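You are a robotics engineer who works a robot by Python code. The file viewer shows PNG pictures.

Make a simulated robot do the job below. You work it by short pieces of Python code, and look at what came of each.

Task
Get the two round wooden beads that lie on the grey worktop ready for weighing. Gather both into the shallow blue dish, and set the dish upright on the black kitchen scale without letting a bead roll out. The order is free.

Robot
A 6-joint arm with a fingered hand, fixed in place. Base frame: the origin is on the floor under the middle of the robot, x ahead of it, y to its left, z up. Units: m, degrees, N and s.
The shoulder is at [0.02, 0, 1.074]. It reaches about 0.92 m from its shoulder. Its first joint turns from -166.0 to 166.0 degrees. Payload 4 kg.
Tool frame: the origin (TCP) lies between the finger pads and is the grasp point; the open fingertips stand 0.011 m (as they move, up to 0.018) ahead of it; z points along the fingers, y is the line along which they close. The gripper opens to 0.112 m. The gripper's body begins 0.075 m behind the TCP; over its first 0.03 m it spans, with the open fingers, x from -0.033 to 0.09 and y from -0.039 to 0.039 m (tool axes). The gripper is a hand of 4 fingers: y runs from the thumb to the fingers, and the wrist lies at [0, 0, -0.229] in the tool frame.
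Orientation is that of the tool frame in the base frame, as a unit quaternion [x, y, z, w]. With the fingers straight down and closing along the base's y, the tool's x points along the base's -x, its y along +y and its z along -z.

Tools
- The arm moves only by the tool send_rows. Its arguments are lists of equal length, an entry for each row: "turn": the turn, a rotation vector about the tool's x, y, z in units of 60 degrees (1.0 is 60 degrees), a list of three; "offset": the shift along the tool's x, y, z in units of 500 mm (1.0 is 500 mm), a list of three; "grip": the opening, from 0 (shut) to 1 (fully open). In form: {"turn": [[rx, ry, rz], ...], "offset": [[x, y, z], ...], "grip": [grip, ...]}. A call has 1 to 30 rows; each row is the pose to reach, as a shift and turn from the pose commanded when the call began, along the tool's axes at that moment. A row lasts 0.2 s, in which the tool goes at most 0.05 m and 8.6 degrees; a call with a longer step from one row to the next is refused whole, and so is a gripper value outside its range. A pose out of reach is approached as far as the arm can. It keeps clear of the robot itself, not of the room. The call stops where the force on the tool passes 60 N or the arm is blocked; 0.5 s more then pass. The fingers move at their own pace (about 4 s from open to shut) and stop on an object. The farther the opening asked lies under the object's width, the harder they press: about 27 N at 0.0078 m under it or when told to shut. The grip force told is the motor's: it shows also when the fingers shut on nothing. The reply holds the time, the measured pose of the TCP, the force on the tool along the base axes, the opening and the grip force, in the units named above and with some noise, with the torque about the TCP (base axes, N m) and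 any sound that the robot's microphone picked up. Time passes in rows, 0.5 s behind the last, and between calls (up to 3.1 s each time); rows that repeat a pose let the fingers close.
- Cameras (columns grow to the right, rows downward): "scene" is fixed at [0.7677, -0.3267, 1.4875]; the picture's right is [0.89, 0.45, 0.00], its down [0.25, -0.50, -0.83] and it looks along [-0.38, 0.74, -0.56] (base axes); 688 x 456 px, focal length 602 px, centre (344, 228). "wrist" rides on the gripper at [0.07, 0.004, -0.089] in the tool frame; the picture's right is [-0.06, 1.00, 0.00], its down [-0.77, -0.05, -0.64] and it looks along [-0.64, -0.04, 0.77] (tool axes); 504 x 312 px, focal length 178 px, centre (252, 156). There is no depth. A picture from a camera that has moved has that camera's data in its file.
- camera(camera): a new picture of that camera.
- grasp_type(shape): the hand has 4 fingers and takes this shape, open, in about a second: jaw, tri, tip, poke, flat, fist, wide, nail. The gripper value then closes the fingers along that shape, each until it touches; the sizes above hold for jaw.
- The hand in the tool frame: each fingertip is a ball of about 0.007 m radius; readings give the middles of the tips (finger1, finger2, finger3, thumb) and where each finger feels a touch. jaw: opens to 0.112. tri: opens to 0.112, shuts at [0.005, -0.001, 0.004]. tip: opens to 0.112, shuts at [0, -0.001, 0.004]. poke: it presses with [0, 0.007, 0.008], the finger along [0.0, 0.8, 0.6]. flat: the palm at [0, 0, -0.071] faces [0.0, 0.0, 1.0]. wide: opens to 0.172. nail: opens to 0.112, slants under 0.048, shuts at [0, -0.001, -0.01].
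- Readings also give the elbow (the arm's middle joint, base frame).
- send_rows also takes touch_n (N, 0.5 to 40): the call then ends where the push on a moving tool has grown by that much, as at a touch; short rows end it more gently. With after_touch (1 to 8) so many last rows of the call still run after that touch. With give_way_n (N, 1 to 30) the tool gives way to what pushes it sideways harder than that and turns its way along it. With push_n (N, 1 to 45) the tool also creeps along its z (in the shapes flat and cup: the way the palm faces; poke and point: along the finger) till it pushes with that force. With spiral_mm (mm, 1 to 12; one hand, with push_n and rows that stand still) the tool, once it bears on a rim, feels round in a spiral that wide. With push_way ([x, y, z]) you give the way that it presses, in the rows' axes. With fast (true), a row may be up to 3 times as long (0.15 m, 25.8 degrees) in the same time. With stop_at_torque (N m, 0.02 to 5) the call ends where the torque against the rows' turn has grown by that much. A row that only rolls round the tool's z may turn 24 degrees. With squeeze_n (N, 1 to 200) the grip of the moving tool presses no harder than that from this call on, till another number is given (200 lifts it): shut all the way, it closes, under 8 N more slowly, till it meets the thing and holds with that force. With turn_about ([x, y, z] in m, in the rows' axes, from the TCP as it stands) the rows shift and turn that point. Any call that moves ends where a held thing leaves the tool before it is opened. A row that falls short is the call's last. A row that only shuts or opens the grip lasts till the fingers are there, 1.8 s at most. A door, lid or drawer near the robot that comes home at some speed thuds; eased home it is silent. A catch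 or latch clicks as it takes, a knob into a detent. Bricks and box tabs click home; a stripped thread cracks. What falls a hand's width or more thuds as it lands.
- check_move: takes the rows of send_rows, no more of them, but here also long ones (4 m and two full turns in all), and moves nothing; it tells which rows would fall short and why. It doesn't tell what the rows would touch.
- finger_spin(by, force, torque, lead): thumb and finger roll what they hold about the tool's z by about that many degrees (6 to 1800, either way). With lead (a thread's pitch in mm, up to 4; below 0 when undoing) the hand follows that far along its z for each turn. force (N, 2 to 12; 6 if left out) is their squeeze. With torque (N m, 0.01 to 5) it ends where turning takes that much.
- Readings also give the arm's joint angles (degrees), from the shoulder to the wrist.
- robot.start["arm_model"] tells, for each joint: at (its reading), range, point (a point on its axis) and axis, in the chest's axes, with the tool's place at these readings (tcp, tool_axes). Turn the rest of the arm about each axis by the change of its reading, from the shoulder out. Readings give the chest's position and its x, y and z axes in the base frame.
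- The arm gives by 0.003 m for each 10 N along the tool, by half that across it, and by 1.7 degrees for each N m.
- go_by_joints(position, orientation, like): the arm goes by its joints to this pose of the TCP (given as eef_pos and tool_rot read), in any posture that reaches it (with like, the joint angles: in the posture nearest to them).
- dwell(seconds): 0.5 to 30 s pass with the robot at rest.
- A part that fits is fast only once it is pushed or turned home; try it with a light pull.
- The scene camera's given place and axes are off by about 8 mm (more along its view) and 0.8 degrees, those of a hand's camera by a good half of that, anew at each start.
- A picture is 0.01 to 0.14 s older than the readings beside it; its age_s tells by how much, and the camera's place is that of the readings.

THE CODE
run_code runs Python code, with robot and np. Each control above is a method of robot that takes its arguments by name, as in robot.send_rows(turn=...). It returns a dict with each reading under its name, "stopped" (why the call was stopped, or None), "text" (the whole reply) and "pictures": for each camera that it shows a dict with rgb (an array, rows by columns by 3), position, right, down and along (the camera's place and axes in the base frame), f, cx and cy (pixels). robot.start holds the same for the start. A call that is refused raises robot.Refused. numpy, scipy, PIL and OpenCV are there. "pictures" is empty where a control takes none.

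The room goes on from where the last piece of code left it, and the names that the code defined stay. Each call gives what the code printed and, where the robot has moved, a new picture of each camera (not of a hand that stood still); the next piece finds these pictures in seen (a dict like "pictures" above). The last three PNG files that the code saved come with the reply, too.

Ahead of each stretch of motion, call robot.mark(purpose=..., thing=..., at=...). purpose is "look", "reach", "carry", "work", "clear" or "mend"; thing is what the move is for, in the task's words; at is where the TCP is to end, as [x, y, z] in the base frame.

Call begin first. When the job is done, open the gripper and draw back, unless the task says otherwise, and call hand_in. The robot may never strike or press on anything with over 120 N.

Request:
begin()

```text
The code runs in /workdir/runs/start0.
t: 0.0
eef_pos: [0.0505, 0.3227, 1.1292]
tool_rot: [0.0, 1.0, 0.0, 0.0]
wrist_force: [0.4, -0.4, 0.3]
moment: [-0.02, -0.02, 0.01]
finger_gap: 0.1122
grip_force: 0.1
shape: jaw
fingertips: [[0.0195, 0.0622, 0.0049], [0.0002, 0.063, 0.0051], [-0.019, 0.0621, 0.0042], [-0.0004, -0.0642, 0.0031]]
joint angles: [-84.6, 0.4, 0.0, 116.9, 0.0, 62.7, -5.4]
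elbow: [0.0235, 0.0397, 1.4632]
chest position: [0.0009, 0.0003, 1.0739]
chest axes: [[1.0, 0.0, 0.0], [0.0, 1.0, 0.0], [0.0, 0.0, 1.0]]
at 0 s; pictures: scene, wrist
```

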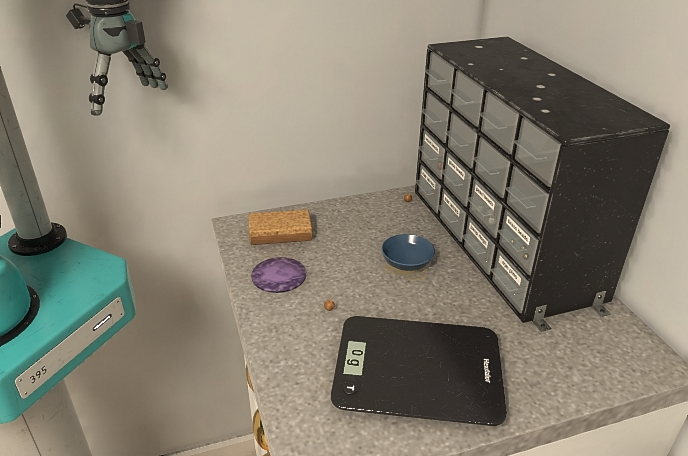

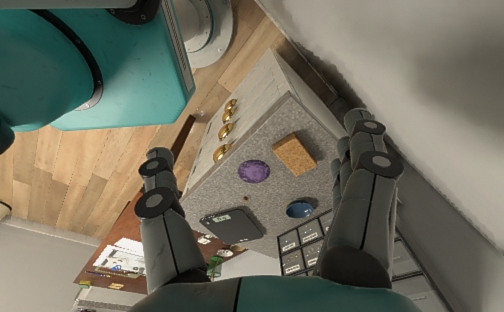

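```python
from PIL import Image
import cv2
s=robot.start
print({k:v for k,v in s.items() if k not in('pictures','text')})
for n,p in s['pictures'].items():
    print(n,{k:v for k,v in p.items() if k!='rgb'})
def save(p,name,box=None,k=3):
    im=Image.fromarray(np.asarray(p['rgb']).astype(np.uint8))
    if box: im=im.crop(box)
    im=im.resize((im.width*k,im.height*k),Image.BICUBIC); im.save(name)
S0=s['pictures']['scene'];W0=s['pictures']['wrist']
save(S0,'a.png',(200,150,560,456),4)
save(W0,'b.png',(150,60,400,300),5)
```

```text
{'stopped': None, 't': 0.0, 'eef_pos': [0.0505, 0.3227, 1.1292], 'tool_rot': [0.0, 1.0, 0.0, 0.0], 'wrist_force': [0.4, -0.4, 0.3], 'moment': [-0.02, -0.02, 0.01], 'finger_gap': 0.1122, 'grip_force': 0.1, 'shape': 'jaw', 'fingertips': [[0.0195, 0.0622, 0.0049], [0.0002, 0.063, 0.0051], [-0.019, 0.0621, 0.0042], [-0.0004, -0.0642, 0.0031]], 'joint angles': [-84.6, 0.4, 0.0, 116.9, 0.0, 62.7, -5.4], 'elbow': [0.0235, 0.0397, 1.4632], 'chest position': [0.0009, 0.0003, 1.0739], 'chest axes': [[1.0, 0.0, 0.0], [0.0, 1.0, 0.0], [0.0, 0.0, 1.0]], 'arm_model': {'at': [-84.62, 0.36, 0.0, 116.92, -0.01, 62.72, -5.37], 'range': [[-164.0, 164.0], [-84.0, 118.0], [0.0, 0.0], [2.0, 147.0], [-84.0, 84.0], [-115.0, 115.0], [-172.0, 172.0]], 'point': [[0.02, 0.0, -0.1647], [0.02, 0.0, 0.0], [0.0201, 0.0007, 0.1165], [0.0237, 0.0395, 0.3882], [0.044, 0.2546, 0.3188], [0.0504, 0.3233, 0.2832], [0.0504, 0.3233, 0.2132]], 'axis': [[0.0, 0.0, -1.0], [-0.9956, 0.0938, 0.0], [0.0, 0.0, 0.0], [-0.9956, 0.0938, 0.0], [-0.043, -0.4563, -0.8888], [-0.9956, 0.0937, 0.0], [0.0, 0.0001, -1.0]], 'slides': [False, False, False, False, False, False, False], 'tcp': [0.0504, 0.3234, 0.0544], 'tool_axes': [[-1.0, 0.0, 0.0], [0.0, 1.0, 0.0001], [0.0, 0.0001, -1.0]]}}
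scene {'position': array([ 0.7677, -0.3267,  1.4875]), 'right': array([0.8909, 0.4543, 0.    ]), 'down': array([ 0.2541, -0.4982, -0.829 ]), 'along': array([-0.3766,  0.7385, -0.5593]), 'f': 601.6, 'cx': 344.0, 'cy': 228.0, 'age_s': 0.09}
wrist {'position': array([-0.0206,  0.3264,  1.2188]), 'right': array([0.0642, 0.998 , 0.0016]), 'down': array([ 0.7656, -0.0503,  0.6413]), 'along': array([ 0.64  , -0.04  , -0.7673]), 'f': 178.1, 'cx': 252.0, 'cy': 156.0, 'age_s': 0.02}
at 0 s; pictures: a.png, b.png
```

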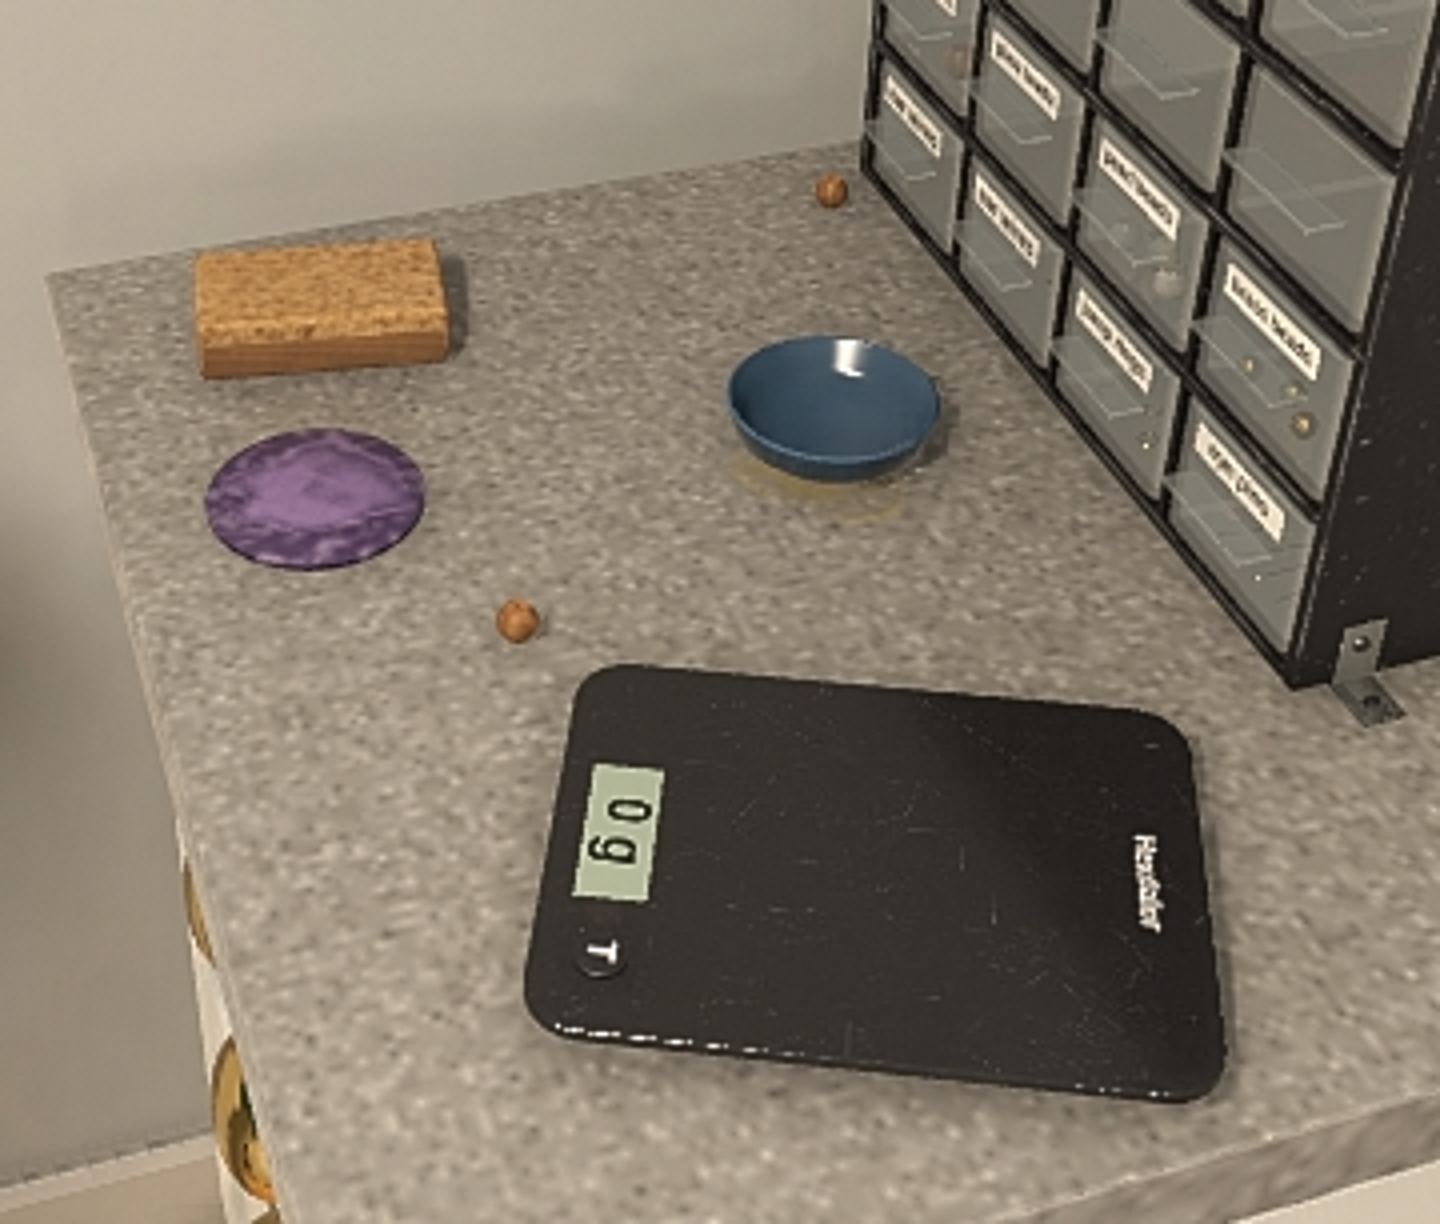

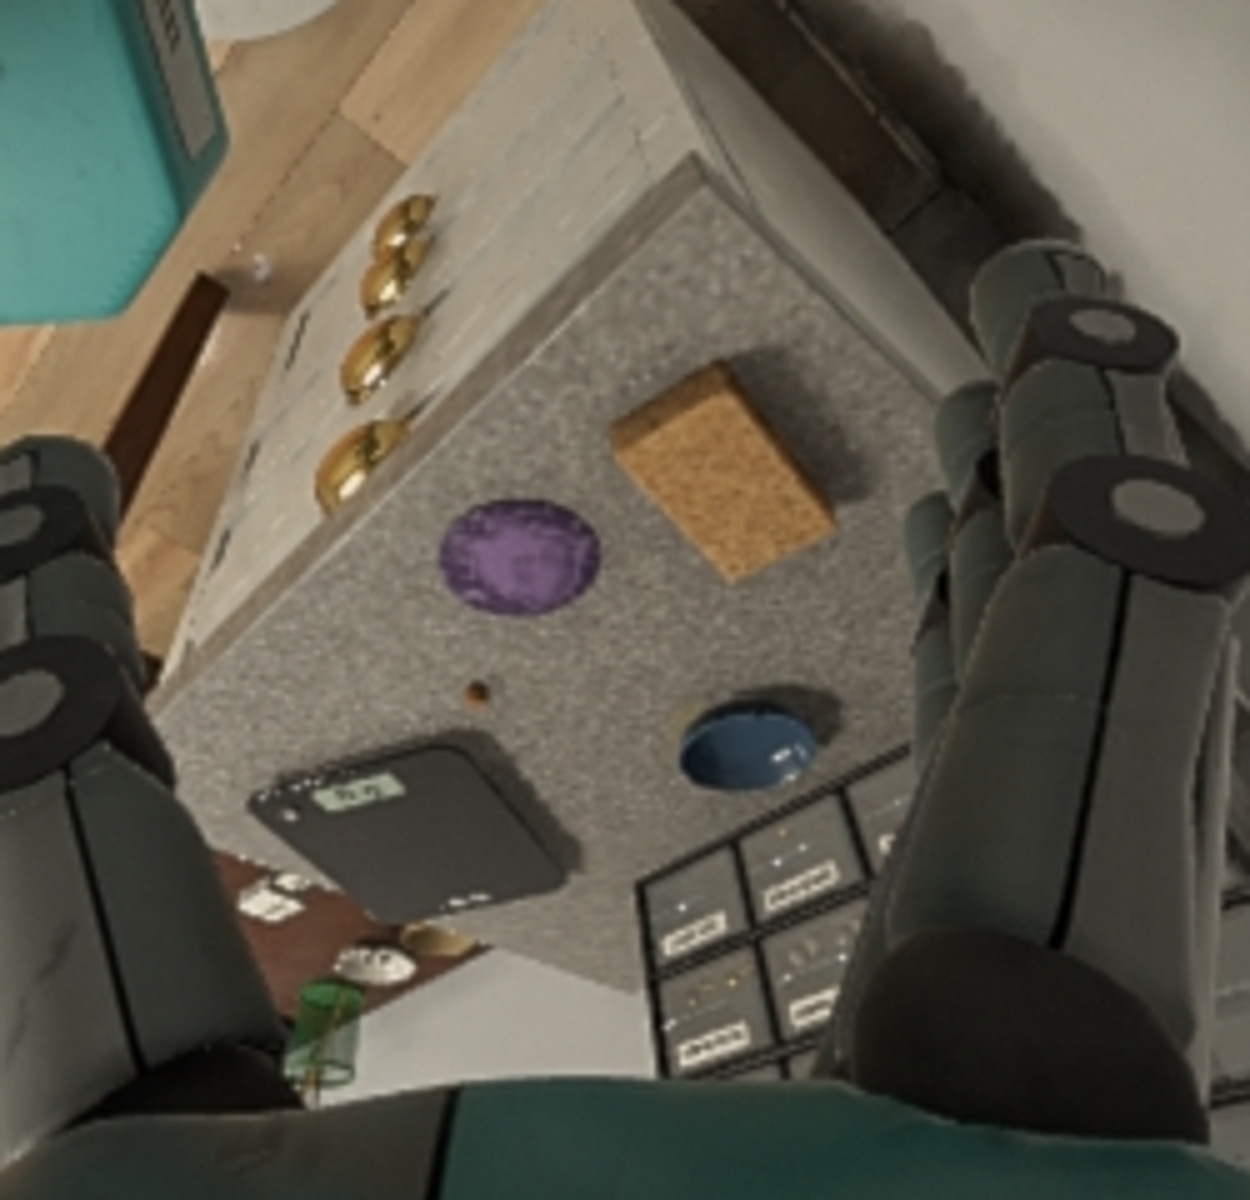

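```python
np.set_printoptions(precision=4,suppress=True)
def ray(p,u,v):
    d=np.array(p['along'])+np.array(p['right'])*(u-p['cx'])/p['f']+np.array(p['down'])*(v-p['cy'])/p['f']
    return np.array(p['position']),d/np.linalg.norm(d)
def tri(*obs):
    A=np.zeros((3,3));b=np.zeros(3);R=[]
    for p,u,v in obs:
        o,d=ray(p,u,v);M=np.eye(3)-np.outer(d,d);A+=M;b+=M@o;R.append((o,M))
    x=np.linalg.solve(A,b)
    return x,[round(float(np.linalg.norm(M@(x-o))),4) for o,M in R]
def onz(p,u,v,z):
    o,d=ray(p,u,v);return o+d*(z-o[2])/d[2]
def proj(p,x):
    d=np.array(x)-p['position'];z=d@p['along']
    return np.array([p['cx']+p['f']*(d@p['right'])/z,p['cy']+p['f']*(d@p['down'])/z])
a=lambda x,y:(S0,200+x/4,150+y/4)
b=lambda x,y:(W0,150+x/5,60+y/5)
for n,o in dict(bead=(a(517,621),b(477,692)),coaster=(a(315,498),b(520,556)),corner=(a(48,274),b(702,178)),dish=(a(834,400),b(748,750)),cab=(a(1294,688),b(637,882)),disp=(a(619,832),b(358,792)),T=(a(601,951),b(290,815)),cork1=(a(197,318),b(613,447)),cork2=(a(447,310),b(735,582)),cork3=(a(434,239),b(835,527))).items():
    print(n,*tri(*o))
```

```text
bead [0.4333 0.278  0.8793] [0.0011, 0.0011]
coaster [0.3216 0.3114 0.8747] [0.0013, 0.0013]
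corner [0.1197 0.3964 0.8736] [0.0031, 0.0031]
dish [0.4924 0.4494 0.8902] [0.0018, 0.0018]
cab [0.704  0.3847 0.8714] [0.0005, 0.0005]
disp [0.5208 0.189  0.8913] [0.0001, 0.0001]
T [0.5399 0.1382 0.895 ] [0.0005, 0.0005]
cork1 [0.23   0.3607 0.9032] [0.0043, 0.0043]
cork2 [0.3218 0.4221 0.9007] [0.0012, 0.0012]
cork3 [0.2878 0.4686 0.9002] [0.0025, 0.0025]
at 0 s; pictures: none, as the robot has not moved
```

```python
ZT=0.872
print('bead2',onz(*a(831,190),ZT+0.008))
print('bead1',onz(*a(517,621),ZT+0.008))
print('cab far',onz(*a(862,172),ZT),'near',onz(*a(1294,688),ZT))
print('edge',onz(*a(48,274),ZT),onz(*a(860,143),ZT),onz(*a(285,1224),ZT))
for q in [(728,400),(941,402),(834,337),(834,466)]: print('dish',onz(*a(*q),0.897))
for q in [(590,660),(1190,712),(1230,1108),(515,1030)]: print('scale',onz(*a(*q),0.892))
def topmap(p,z,name,x0=0.05,x1=0.9,y0=0.0,y1=0.85,res=0.0007):
    xs=np.arange(x0,x1,res);ys=np.arange(y1,y0,-res)
    X,Y=np.meshgrid(xs,ys);D=np.stack([X,Y,np.full_like(X,z)],-1)-p['position']
    Z=D@p['along'];U=p['cx']+p['f']*(D@p['right'])/Z;V=p['cy']+p['f']*(D@p['down'])/Z
    im=cv2.remap(np.asarray(p['rgb']).astype(np.uint8),(U-.5).astype(np.float32),(V-.5).astype(np.float32),cv2.INTER_CUBIC)
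    st=0.1 if x1-x0>0.4 else 0.02
    for x in np.arange(np.ceil(x0/st)*st,x1,st):
        c=int((x-x0)/res);cv2.line(im,(c,0),(c,im.shape[0]),(255,255,0),1);cv2.putText(im,'%.2f'%x,(c+2,14),0,0.5,(255,0,0),1)
    for y in np.arange(np.ceil(y0/st)*st,y1,st):
        r=int((y1-y)/res);cv2.line(im,(0,r),(im.shape[1],r),(255,255,0),1);cv2.putText(im,'%.2f'%y,(2,r-2),0,0.5,(255,0,0),1)
    Image.fromarray(im).save(name)
topmap(S0,ZT,'a.png')
save(S0,'b.png',(370,150,490,290),10)
save(S0,'c.png',(40,0,200,140),8)
```

```text
bead2 [0.4212 0.6268 0.88  ]
bead1 [0.4339 0.2786 0.88  ]
cab far [0.4239 0.6626 0.872 ] near [0.7042 0.3847 0.872 ]
edge [0.1185 0.402  0.872 ] [0.4123 0.6893 0.872 ] [0.4943 0.0219 0.872 ]
dish [0.4562 0.4234 0.897 ]
dish [0.5357 0.4623 0.897 ]
dish [0.4782 0.4864 0.897 ]
dish [0.5123 0.4017 0.897 ]
scale [0.4743 0.26   0.892 ]
scale [0.6763 0.3324 0.892 ]
scale [0.7317 0.1714 0.892 ]
scale [0.529  0.1002 0.892 ]
at 0 s; pictures: a.png, b.png, c.png
```

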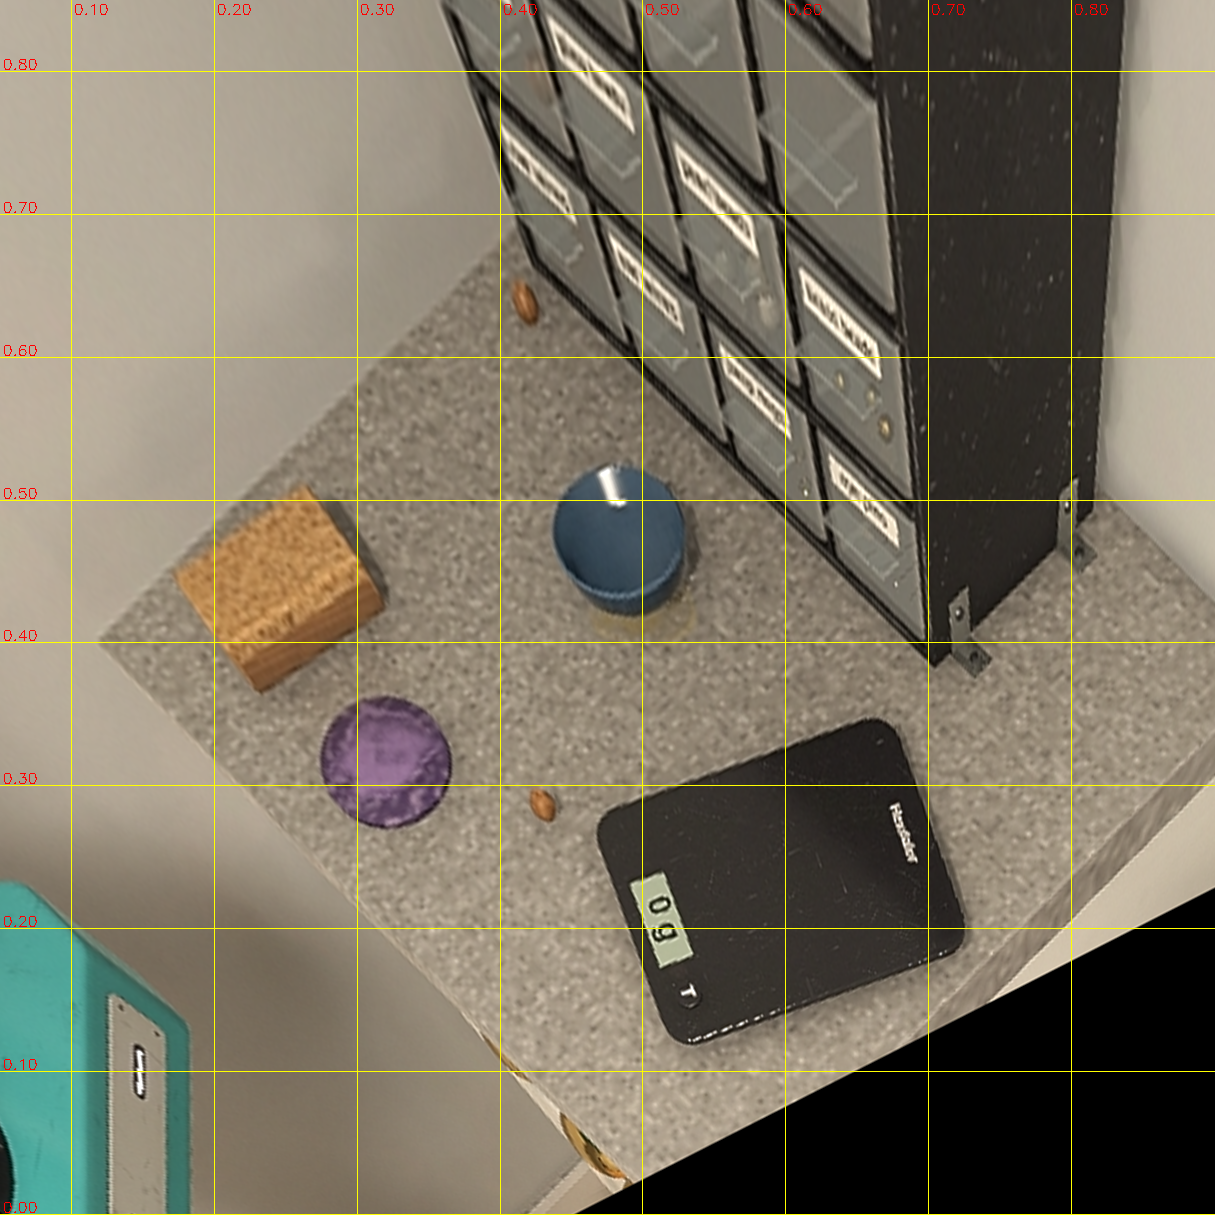

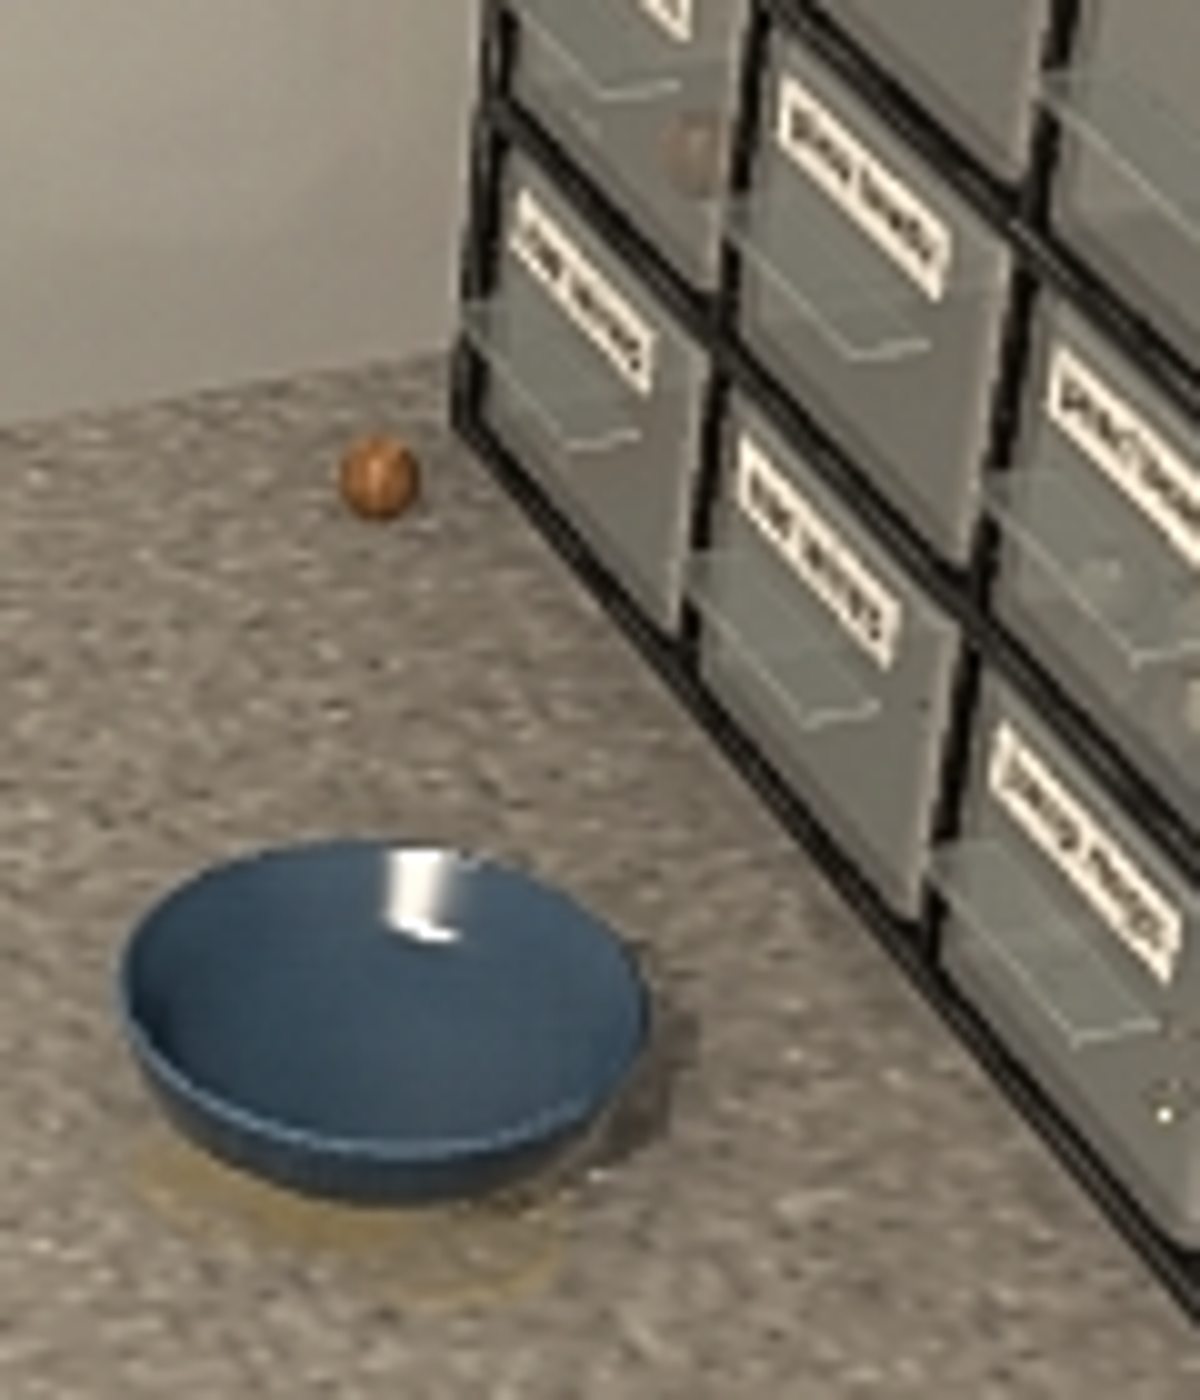

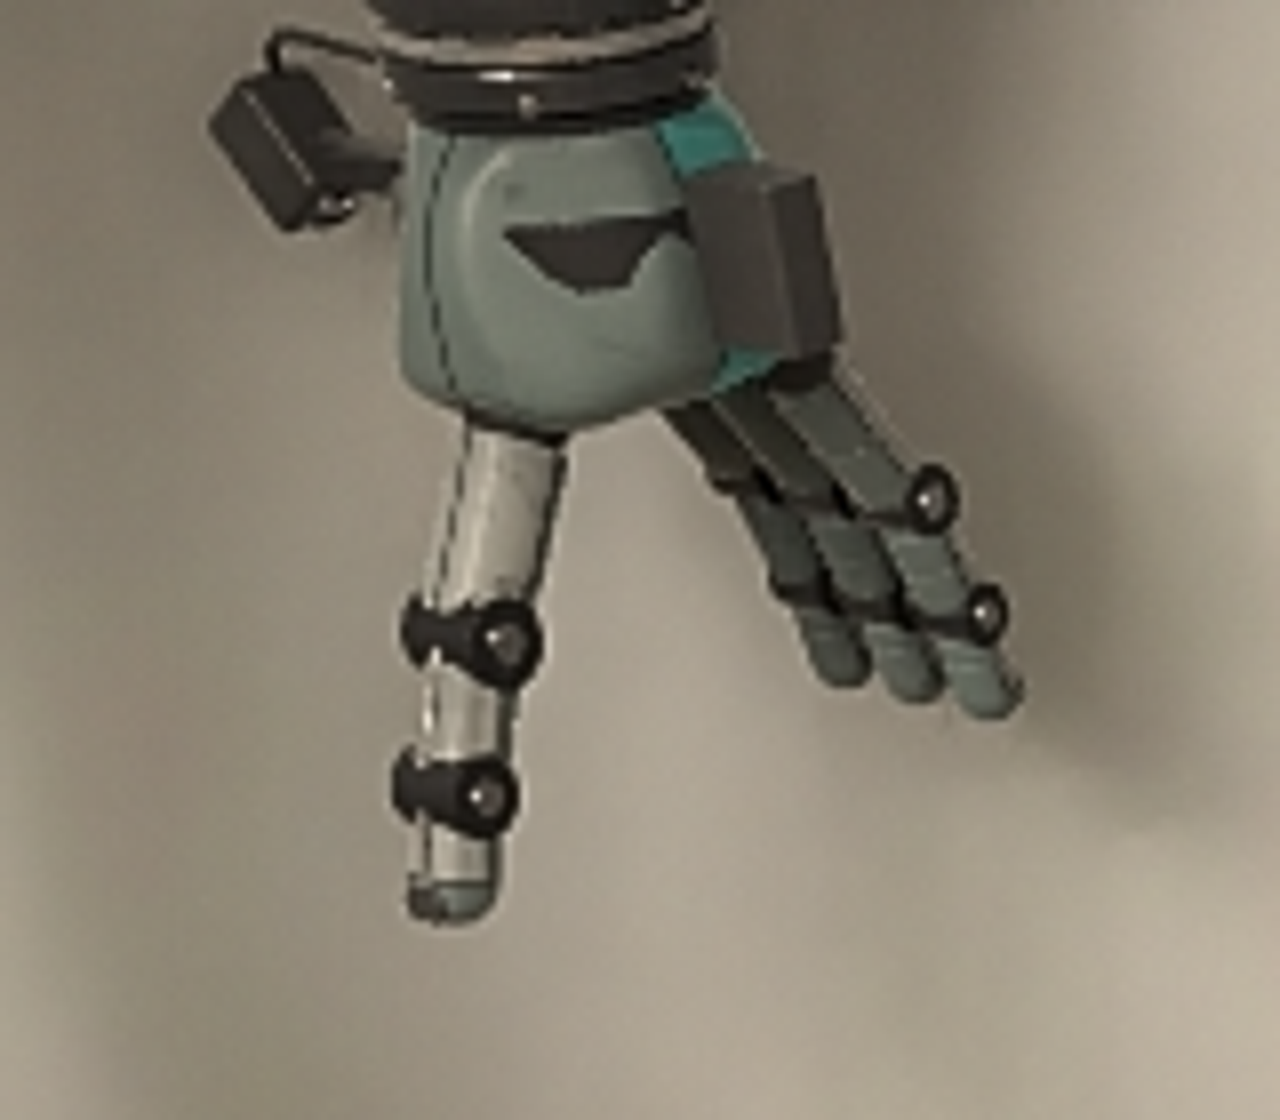

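```python
save(W0,'a.png',(220,0,400,140),8)
save(S0,'b.png',(130,380,300,456),8)
save(S0,'c.png',(400,0,688,340),4)
U=np.array([1,1,0])/2**.5;V=np.array([-1,1,0])/2**.5;Zv=np.array([0,0,1.])
uv=lambda x:np.array([x@U,x@V,x[2]])
xyz=lambda u,v,z:u*U+v*V+z*Zv
tips=np.array(s['fingertips']);R0=np.diag([-1,1,-1.])
for t in tips:
    w=np.array(s['eef_pos'])+R0@t
    print(w,(proj(S0,w)-[40,0])*8,proj(W0,w))
```

```text
[0.031  0.3849 1.1243] [838.8268 672.9518] [358.2183 114.5091]
[0.0503 0.3857 1.1241] [912.9035 687.8837] [349.9006 141.4757]
[0.0695 0.3848 1.125 ] [981.1064 700.5011] [341.4238 164.2391]
[0.0509 0.2585 1.1261] [448.1122 897.4447] [157.7087 154.075 ]
at 0 s; pictures: a.png, b.png, c.png
```

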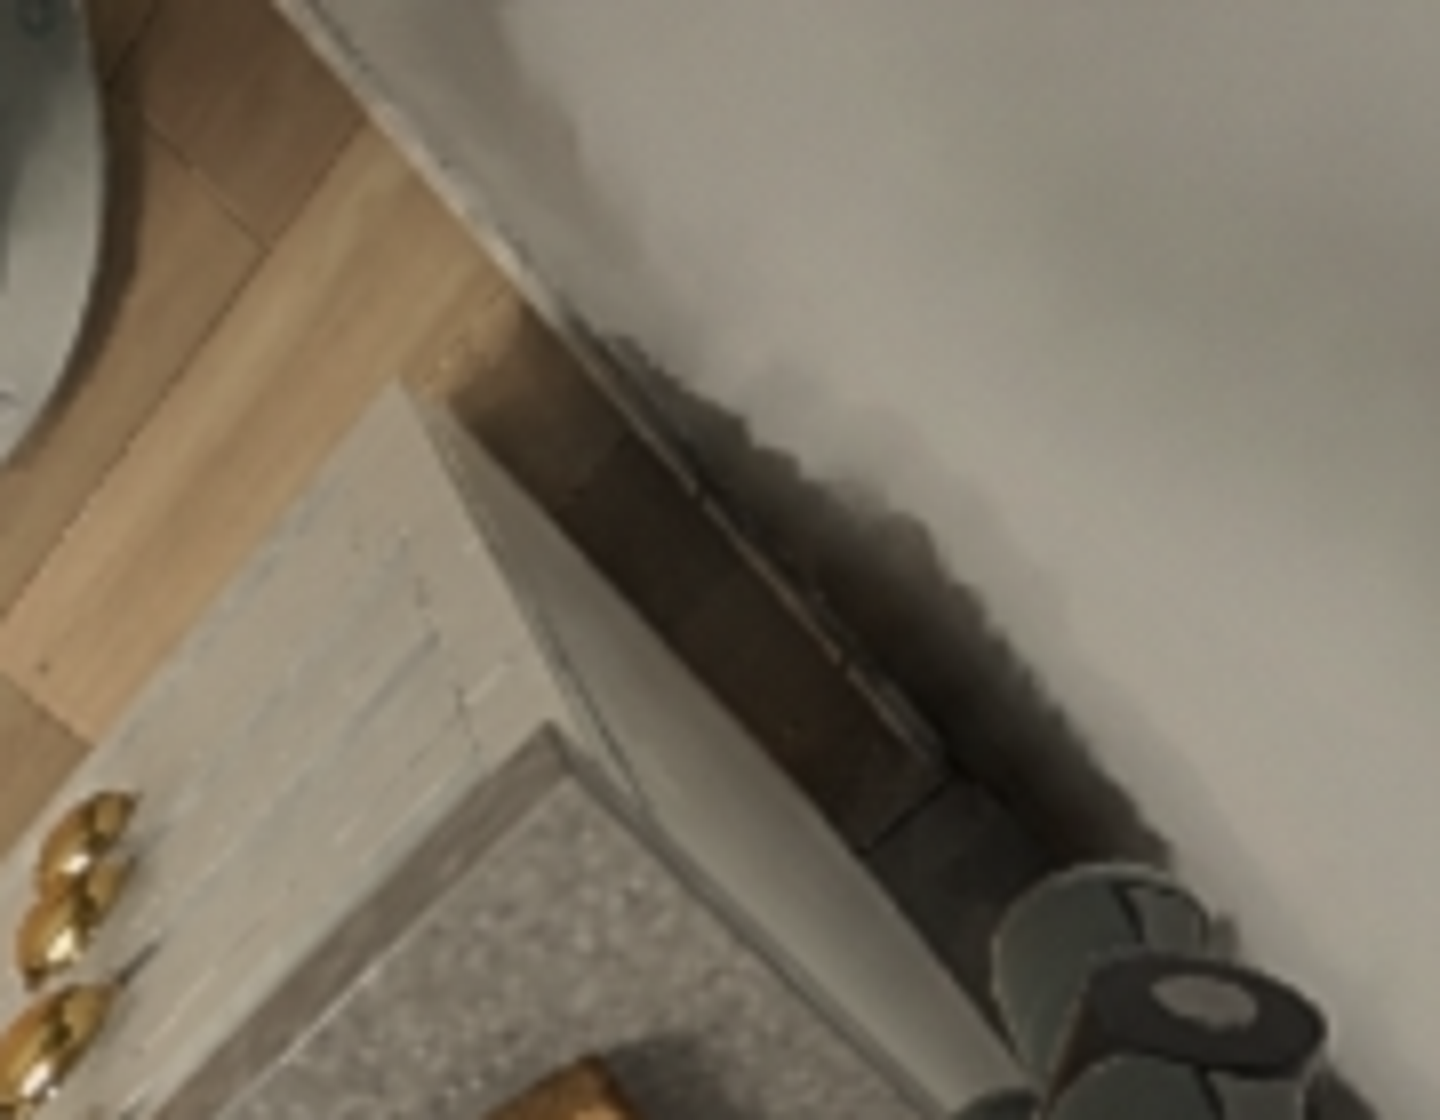

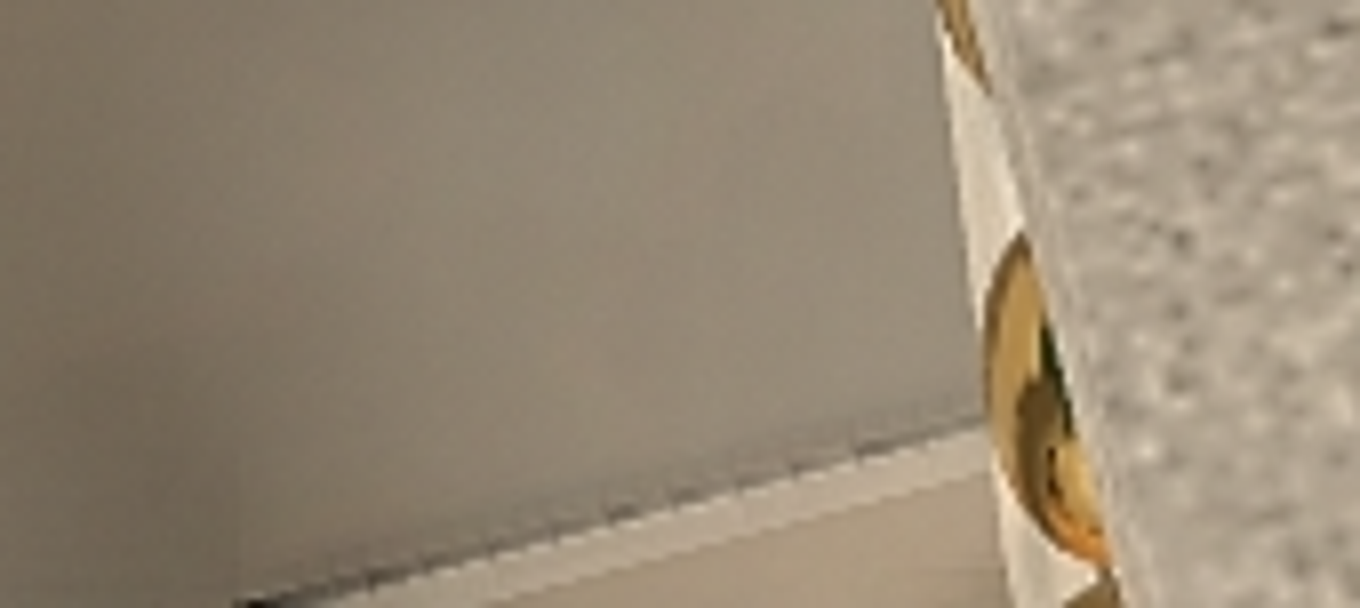

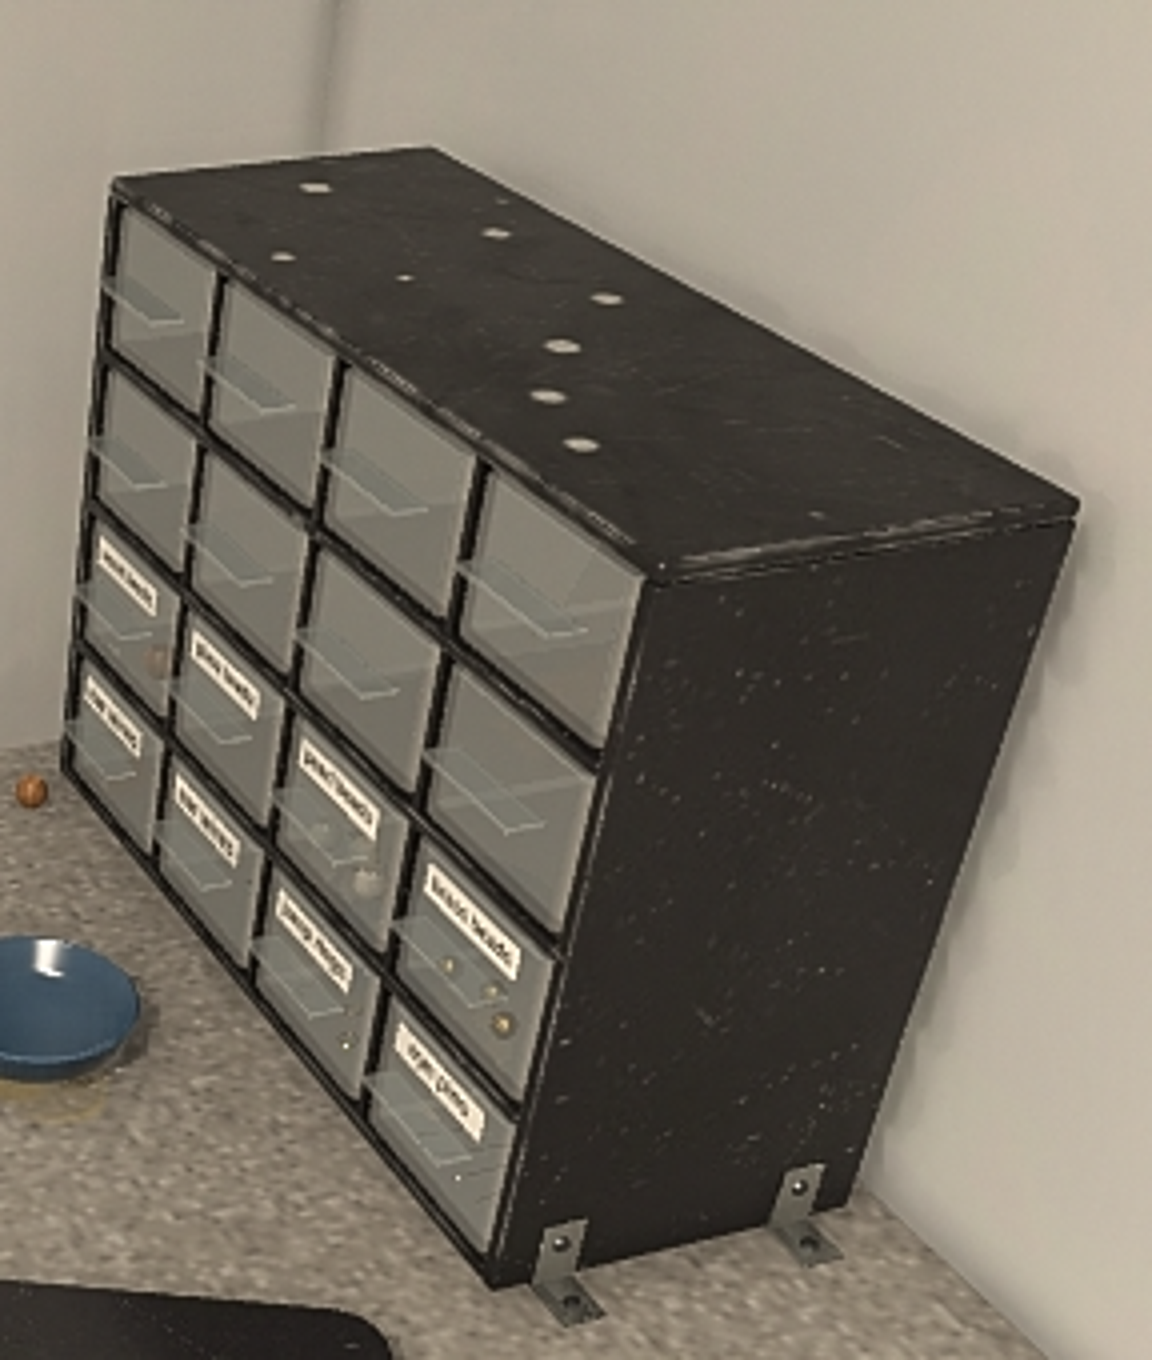

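```python
w=lambda x,y:(W0,220+x/8,y/8)
for q in [(270,0),(520,290),(930,770),(395,380)]: print('floor',uv(onz(*w(*q),0)))
c=lambda x,y:(S0,400+x/4,y/4)
def onplane(p,u_,v_,n,d0):
    o,d=ray(p,u_,v_);return o+d*(d0-o@n)/(d@n)
print('cab top',uv(onplane(*c(112,180),U,0.769)),uv(onplane(*c(650,570),U,0.769)))
print('back edge',uv(onz(*c(870,1195),ZT)),uv(onz(*c(1040,1360),ZT)))
print('wall corner',uv(onplane(*c(330,50),U,0.94)))
bb=lambda x,y:(S0,370+x/10,150+y/10)
h=onplane(*bb(640,433),U,0.769);print('handle root',uv(h),'front',uv(onz(*bb(575,447),h[2])),uv(onz(*bb(462,310),h[2])))
h=onplane(*c(587,632),U,0.769);print('handle root',uv(h),'front',uv(onz(*c(548,638),h[2])),uv(onz(*c(455,568),h[2])))
# dish rim fit
from scipy.optimize import least_squares
rimS=[bb(*q) for q in [(119,990),(140,935),(200,882),(290,848),(380,838),(470,850),(560,890),(625,950),(650,1010)]]
save(W0,'a.png',(275,190,325,230),24)
save(S0,'b.png',(375,225,445,280),18)
```

```text
floor [0.2058 0.2738 0.    ]
floor [0.4434 0.2753 0.    ]
floor [0.9734 0.2765 0.    ]
floor [0.4156 0.177  0.    ]
cab top [0.769  0.1661 1.1693] [ 0.769  -0.2246  1.165 ]
back edge [ 0.9379 -0.2251  0.872 ] [ 0.9358 -0.3191  0.872 ]
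wall corner [0.94   0.2888 1.1805]
handle root [0.769  0.0919 0.9146] front [0.7554 0.091  0.9146] [0.7562 0.1448 0.9146]
handle root [ 0.769  -0.2019  1.1328] front [ 0.7549 -0.2016  1.1328] [ 0.7536 -0.1483  1.1328]
at 0 s; pictures: a.png, b.png
```

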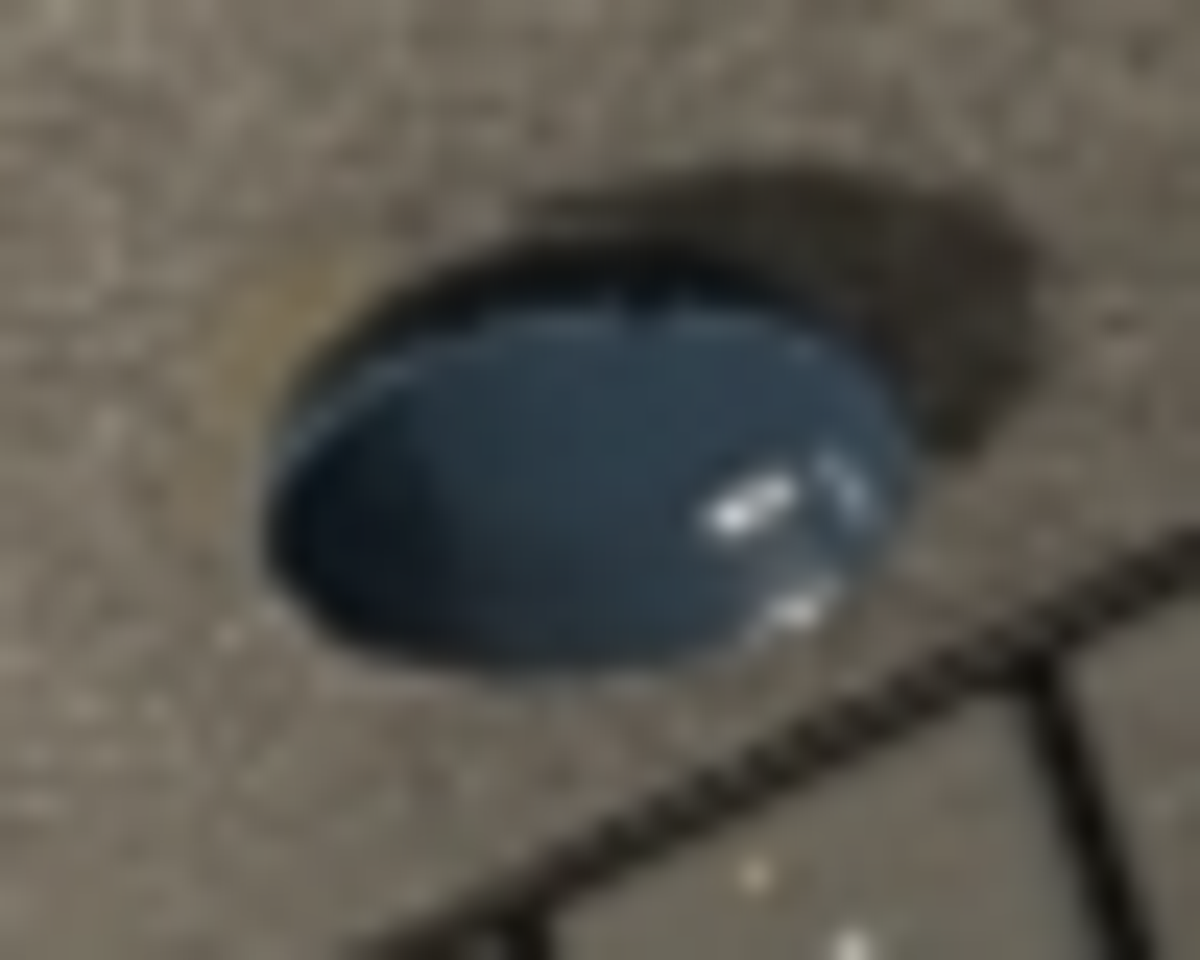

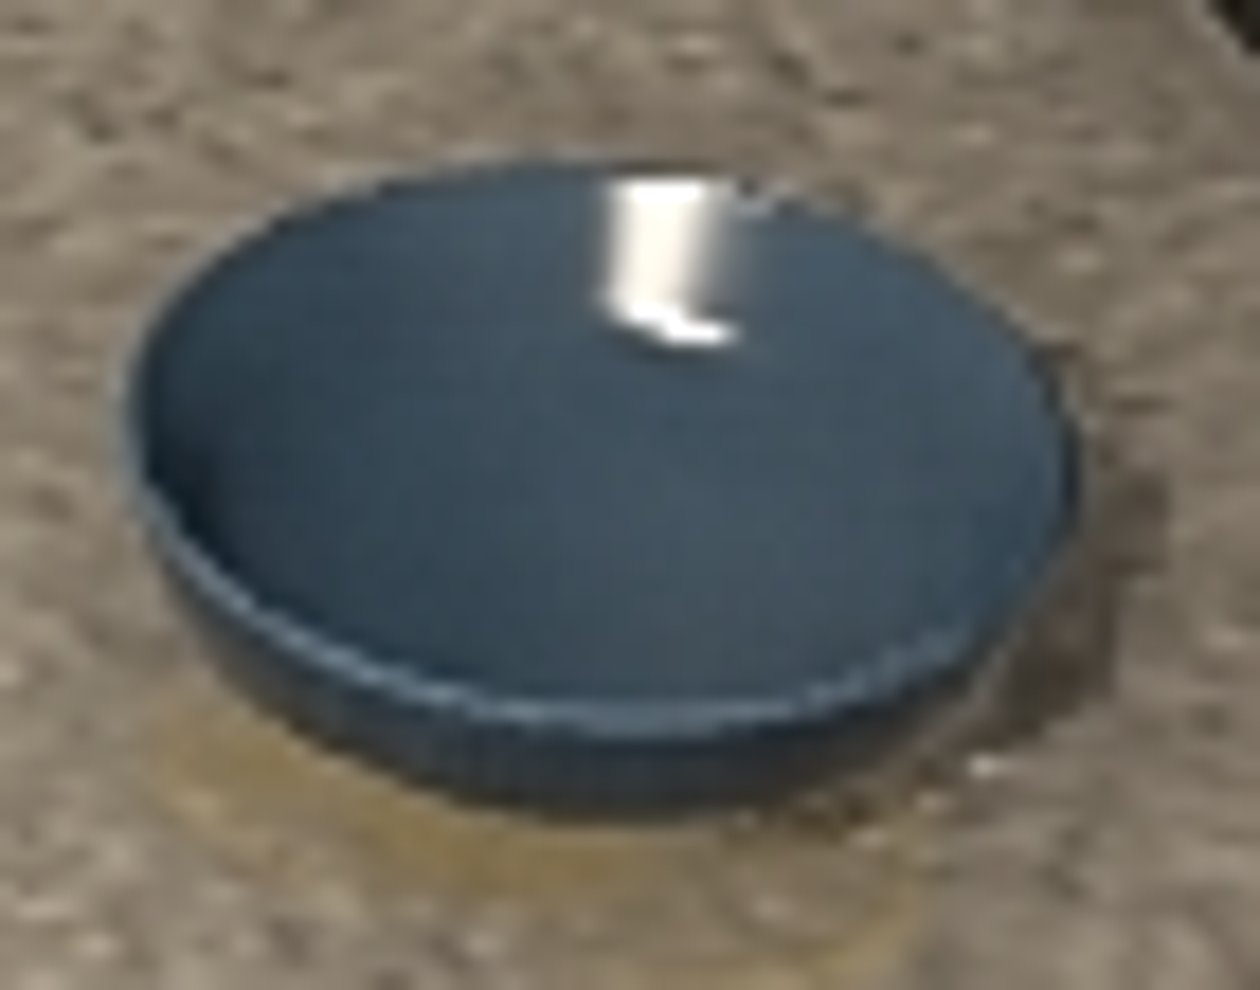

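```python
dS=lambda x,y:(S0,375+x/18,225+y/18);dW=lambda x,y:(W0,275+x/24,190+y/24)
rim=[dS(*q) for q in [(112,420),(160,310),(280,215),(420,168),(570,152),(750,180),(900,245),(1030,350),(1085,470),(1050,580),(950,672),(800,722),(640,740),(450,715),(280,645),(160,545)]]+[dW(*q) for q in [(262,520),(300,425),(400,355),(550,305),(700,298),(830,335),(915,440),(880,550),(790,630),(650,672),(500,680),(350,650)]]
def fitrim(rim,x0=(0.495,0.445,0.895,0.045)):
    f=lambda x:[np.linalg.norm(onz(*o,x[2])[:2]-x[:2])-x[3] for o in rim]
    r=least_squares(f,x0);return r.x,np.std(r.fun)
print(fitrim(rim));D=fitrim(rim)[0];print(uv(D[:3]))
for q in [(620,828),(400,785),(820,790),(230,690)]:
    print([round(np.linalg.norm(onz(*dS(*q),z)[:2]-D[:2]),4) for z in (0.872,0.876,0.88,0.884)])
from scipy.spatial.transform import Rotation as Rot, Slerp
cmdP=np.array(s['eef_pos']);cmdR=Rot.from_quat(s['tool_rot'])
def ori(yaw,tilt=0,roll=0):
    # yaw: direction of tool -x (away from camera); tilt: fingers lean forward along it
    return Rot.from_euler('z',yaw,degrees=True)*Rot.from_euler('y',-tilt,degrees=True)*Rot.from_euler('x',roll,degrees=True)*Rot.from_quat([0,1,0,0])
def rows(poses):
    return dict(turn=[((cmdR.inv()*R).as_rotvec(degrees=True)/60).tolist() for p,R,g in poses],offset=[(cmdR.inv().apply(p-cmdP)/0.5).tolist() for p,R,g in poses],grip=[float(g) for p,R,g in poses])
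B1=np.array([0.4336,0.2783,0.880]);B2=np.array([0.4212,0.6268,0.880])
for t in (0,15,25,30):
  print(t,robot.check_move(**rows([(B1+[0,0,0.06],ori(30),0.4),(B1,ori(30),.4),(D[:3],ori(45,t/2),.4),(B2,ori(45,t),.4)]))['text'])
```

```text
(array([0.4915, 0.4491, 0.8927, 0.0452]), np.float64(0.0016466300754688849))
[ 0.6652 -0.03    0.8927]
[np.float64(0.0315), np.float64(0.0366), np.float64(0.0417), np.float64(0.0468)]
[np.float64(0.0308), np.float64(0.0354), np.float64(0.0402), np.float64(0.045)]
[np.float64(0.0332), np.float64(0.0368), np.float64(0.0409), np.float64(0.0451)]
[np.float64(0.0344), np.float64(0.0368), np.float64(0.0398), np.float64(0.0432)]
0 would fall short: row 4 (row 4: the arm is stretched; short by 0.101 m and 0.0 degrees; no clear posture reaches the last pose from here; it does with the tool turned by [21.0, -21.0, 0.0] degrees about the base axes)
fingertips at the last pose, as now bent (base frame): [[0.364, 0.658, 0.875], [0.377, 0.671, 0.875], [0.391, 0.685, 0.875], [0.466, 0.582, 0.877]]
15 every row is in reach
fingertips at the last pose, as now bent (base frame): [[0.365, 0.659, 0.87], [0.378, 0.672, 0.875], [0.391, 0.685, 0.88], [0.467, 0.583, 0.877]]
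25 every row is in reach
fingertips at the last pose, as now bent (base frame): [[0.367, 0.661, 0.867], [0.379, 0.673, 0.875], [0.391, 0.685, 0.883], [0.467, 0.583, 0.877]]
30 every row is in reach
fingertips at the last pose, as now bent (base frame): [[0.367, 0.661, 0.866], [0.379, 0.673, 0.875], [0.391, 0.685, 0.885], [0.467, 0.583, 0.877]]
at 0 s; pictures: scene, wrist
```

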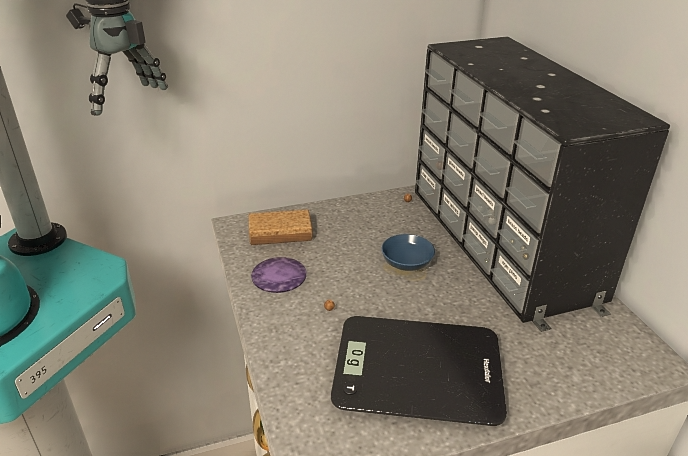

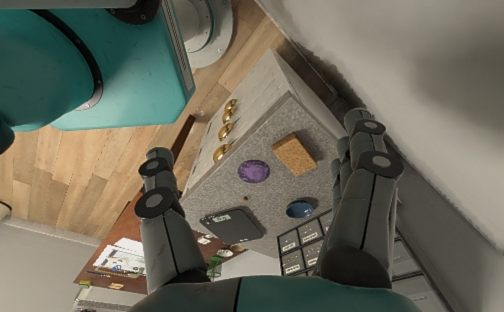

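```python
from scipy.interpolate import BSpline
LOG=[dict(r=s,S=S0,W=W0)]
def path(pts,R1=None,g0=1,g1=None,vmax=0.04,wmax=7,rspan=(0,1),gspan=(0,1),nmin=3):
    """flowing B-spline from the commanded pose through control points, eased at both ends"""
    C=np.array([cmdP]+[np.array(p,float) for p in pts]);k=min(2,len(C)-1)
    kn=np.r_[[0]*k,np.linspace(0,1,len(C)-k+1),[1]*k]
    X=BSpline(kn,C,k)(np.linspace(0,1,600));L=np.r_[0,np.cumsum(np.linalg.norm(np.diff(X,axis=0),axis=1))]+np.linspace(0,1e-9,600)
    R1=cmdR if R1 is None else R1;g1=g0 if g1 is None else g1
    sl=Slerp([0,1],Rot.concatenate([cmdR,R1]))
    for n in range(nmin,31):
        t=np.arange(1,n+1)/n;e=0.25*t+0.75*(0.5-0.5*np.cos(np.pi*t))
        P=np.stack([np.interp(e*L[-1],L,X[:,i]) for i in range(3)],1)
        er=np.clip((e-rspan[0])/(rspan[1]-rspan[0]),0,1);eg=np.clip((t-gspan[0])/(gspan[1]-gspan[0]),0,1)
        st=np.linalg.norm(np.diff(np.vstack([cmdP,P]),axis=0),axis=1).max()
        wr=np.diff(np.r_[0,er]).max()*np.degrees((cmdR.inv()*R1).magnitude())
        if st<=vmax and wr<=wmax: break
    return [(P[i],sl(er[i]),g0+(g1-g0)*eg[i]) for i in range(n)]
def run(poses,**kw):
    global cmdP,cmdR,last
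    r=robot.send_rows(**rows(poses),**kw);last=r
    if r['stopped'] or 'push_n' in kw: cmdP=np.array(r['eef_pos']);cmdR=Rot.from_quat(r['tool_rot'])
    else: cmdP,cmdR=np.array(poses[-1][0]),poses[-1][1]
    print(r['text']);print('cmd',cmdP);return r
def log():
    LOG.append(dict(r=last,S=seen['scene'],W=seen['wrist']));return seen['scene'],seen['wrist']
tg=xyz(0.645,-0.030,0.955)
robot.mark(purpose='reach',thing='shallow blue dish',at=[0.4915,0.4491,0.888])
run(path([xyz(0.56,-0.02,1.07),tg],ori(45),rspan=(0,0.85)));
```

```text
t: 4.1
eef_pos: [0.4768, 0.4333, 0.9522]
tool_rot: [-0.382, 0.924, 0.0, 0.0]
wrist_force: [-0.7, -0.3, 0.6]
moment: [0.0, -0.01, 0.03]
finger_gap: 0.1122
grip_force: 0.1
shape: jaw
fingertips: [[0.0195, 0.0622, 0.0049], [0.0002, 0.063, 0.0051], [-0.019, 0.0621, 0.0042], [-0.0004, -0.0642, 0.0031]]
joint angles: [-43.5, 54.6, 0.0, 59.2, -0.1, 66.1, -91.3]
elbow: [0.2637, 0.2313, 1.2712]
joints allow a turn about the tool's z of: [260.0, -80.0]
chest position: [0.0009, 0.0003, 1.0739]
chest axes: [[1.0, 0.0, 0.0], [0.0, 1.0, 0.0], [0.0, 0.0, 1.0]]
cmd [0.4773 0.4349 0.955 ]
at 4 s; pictures: scene, wrist
```

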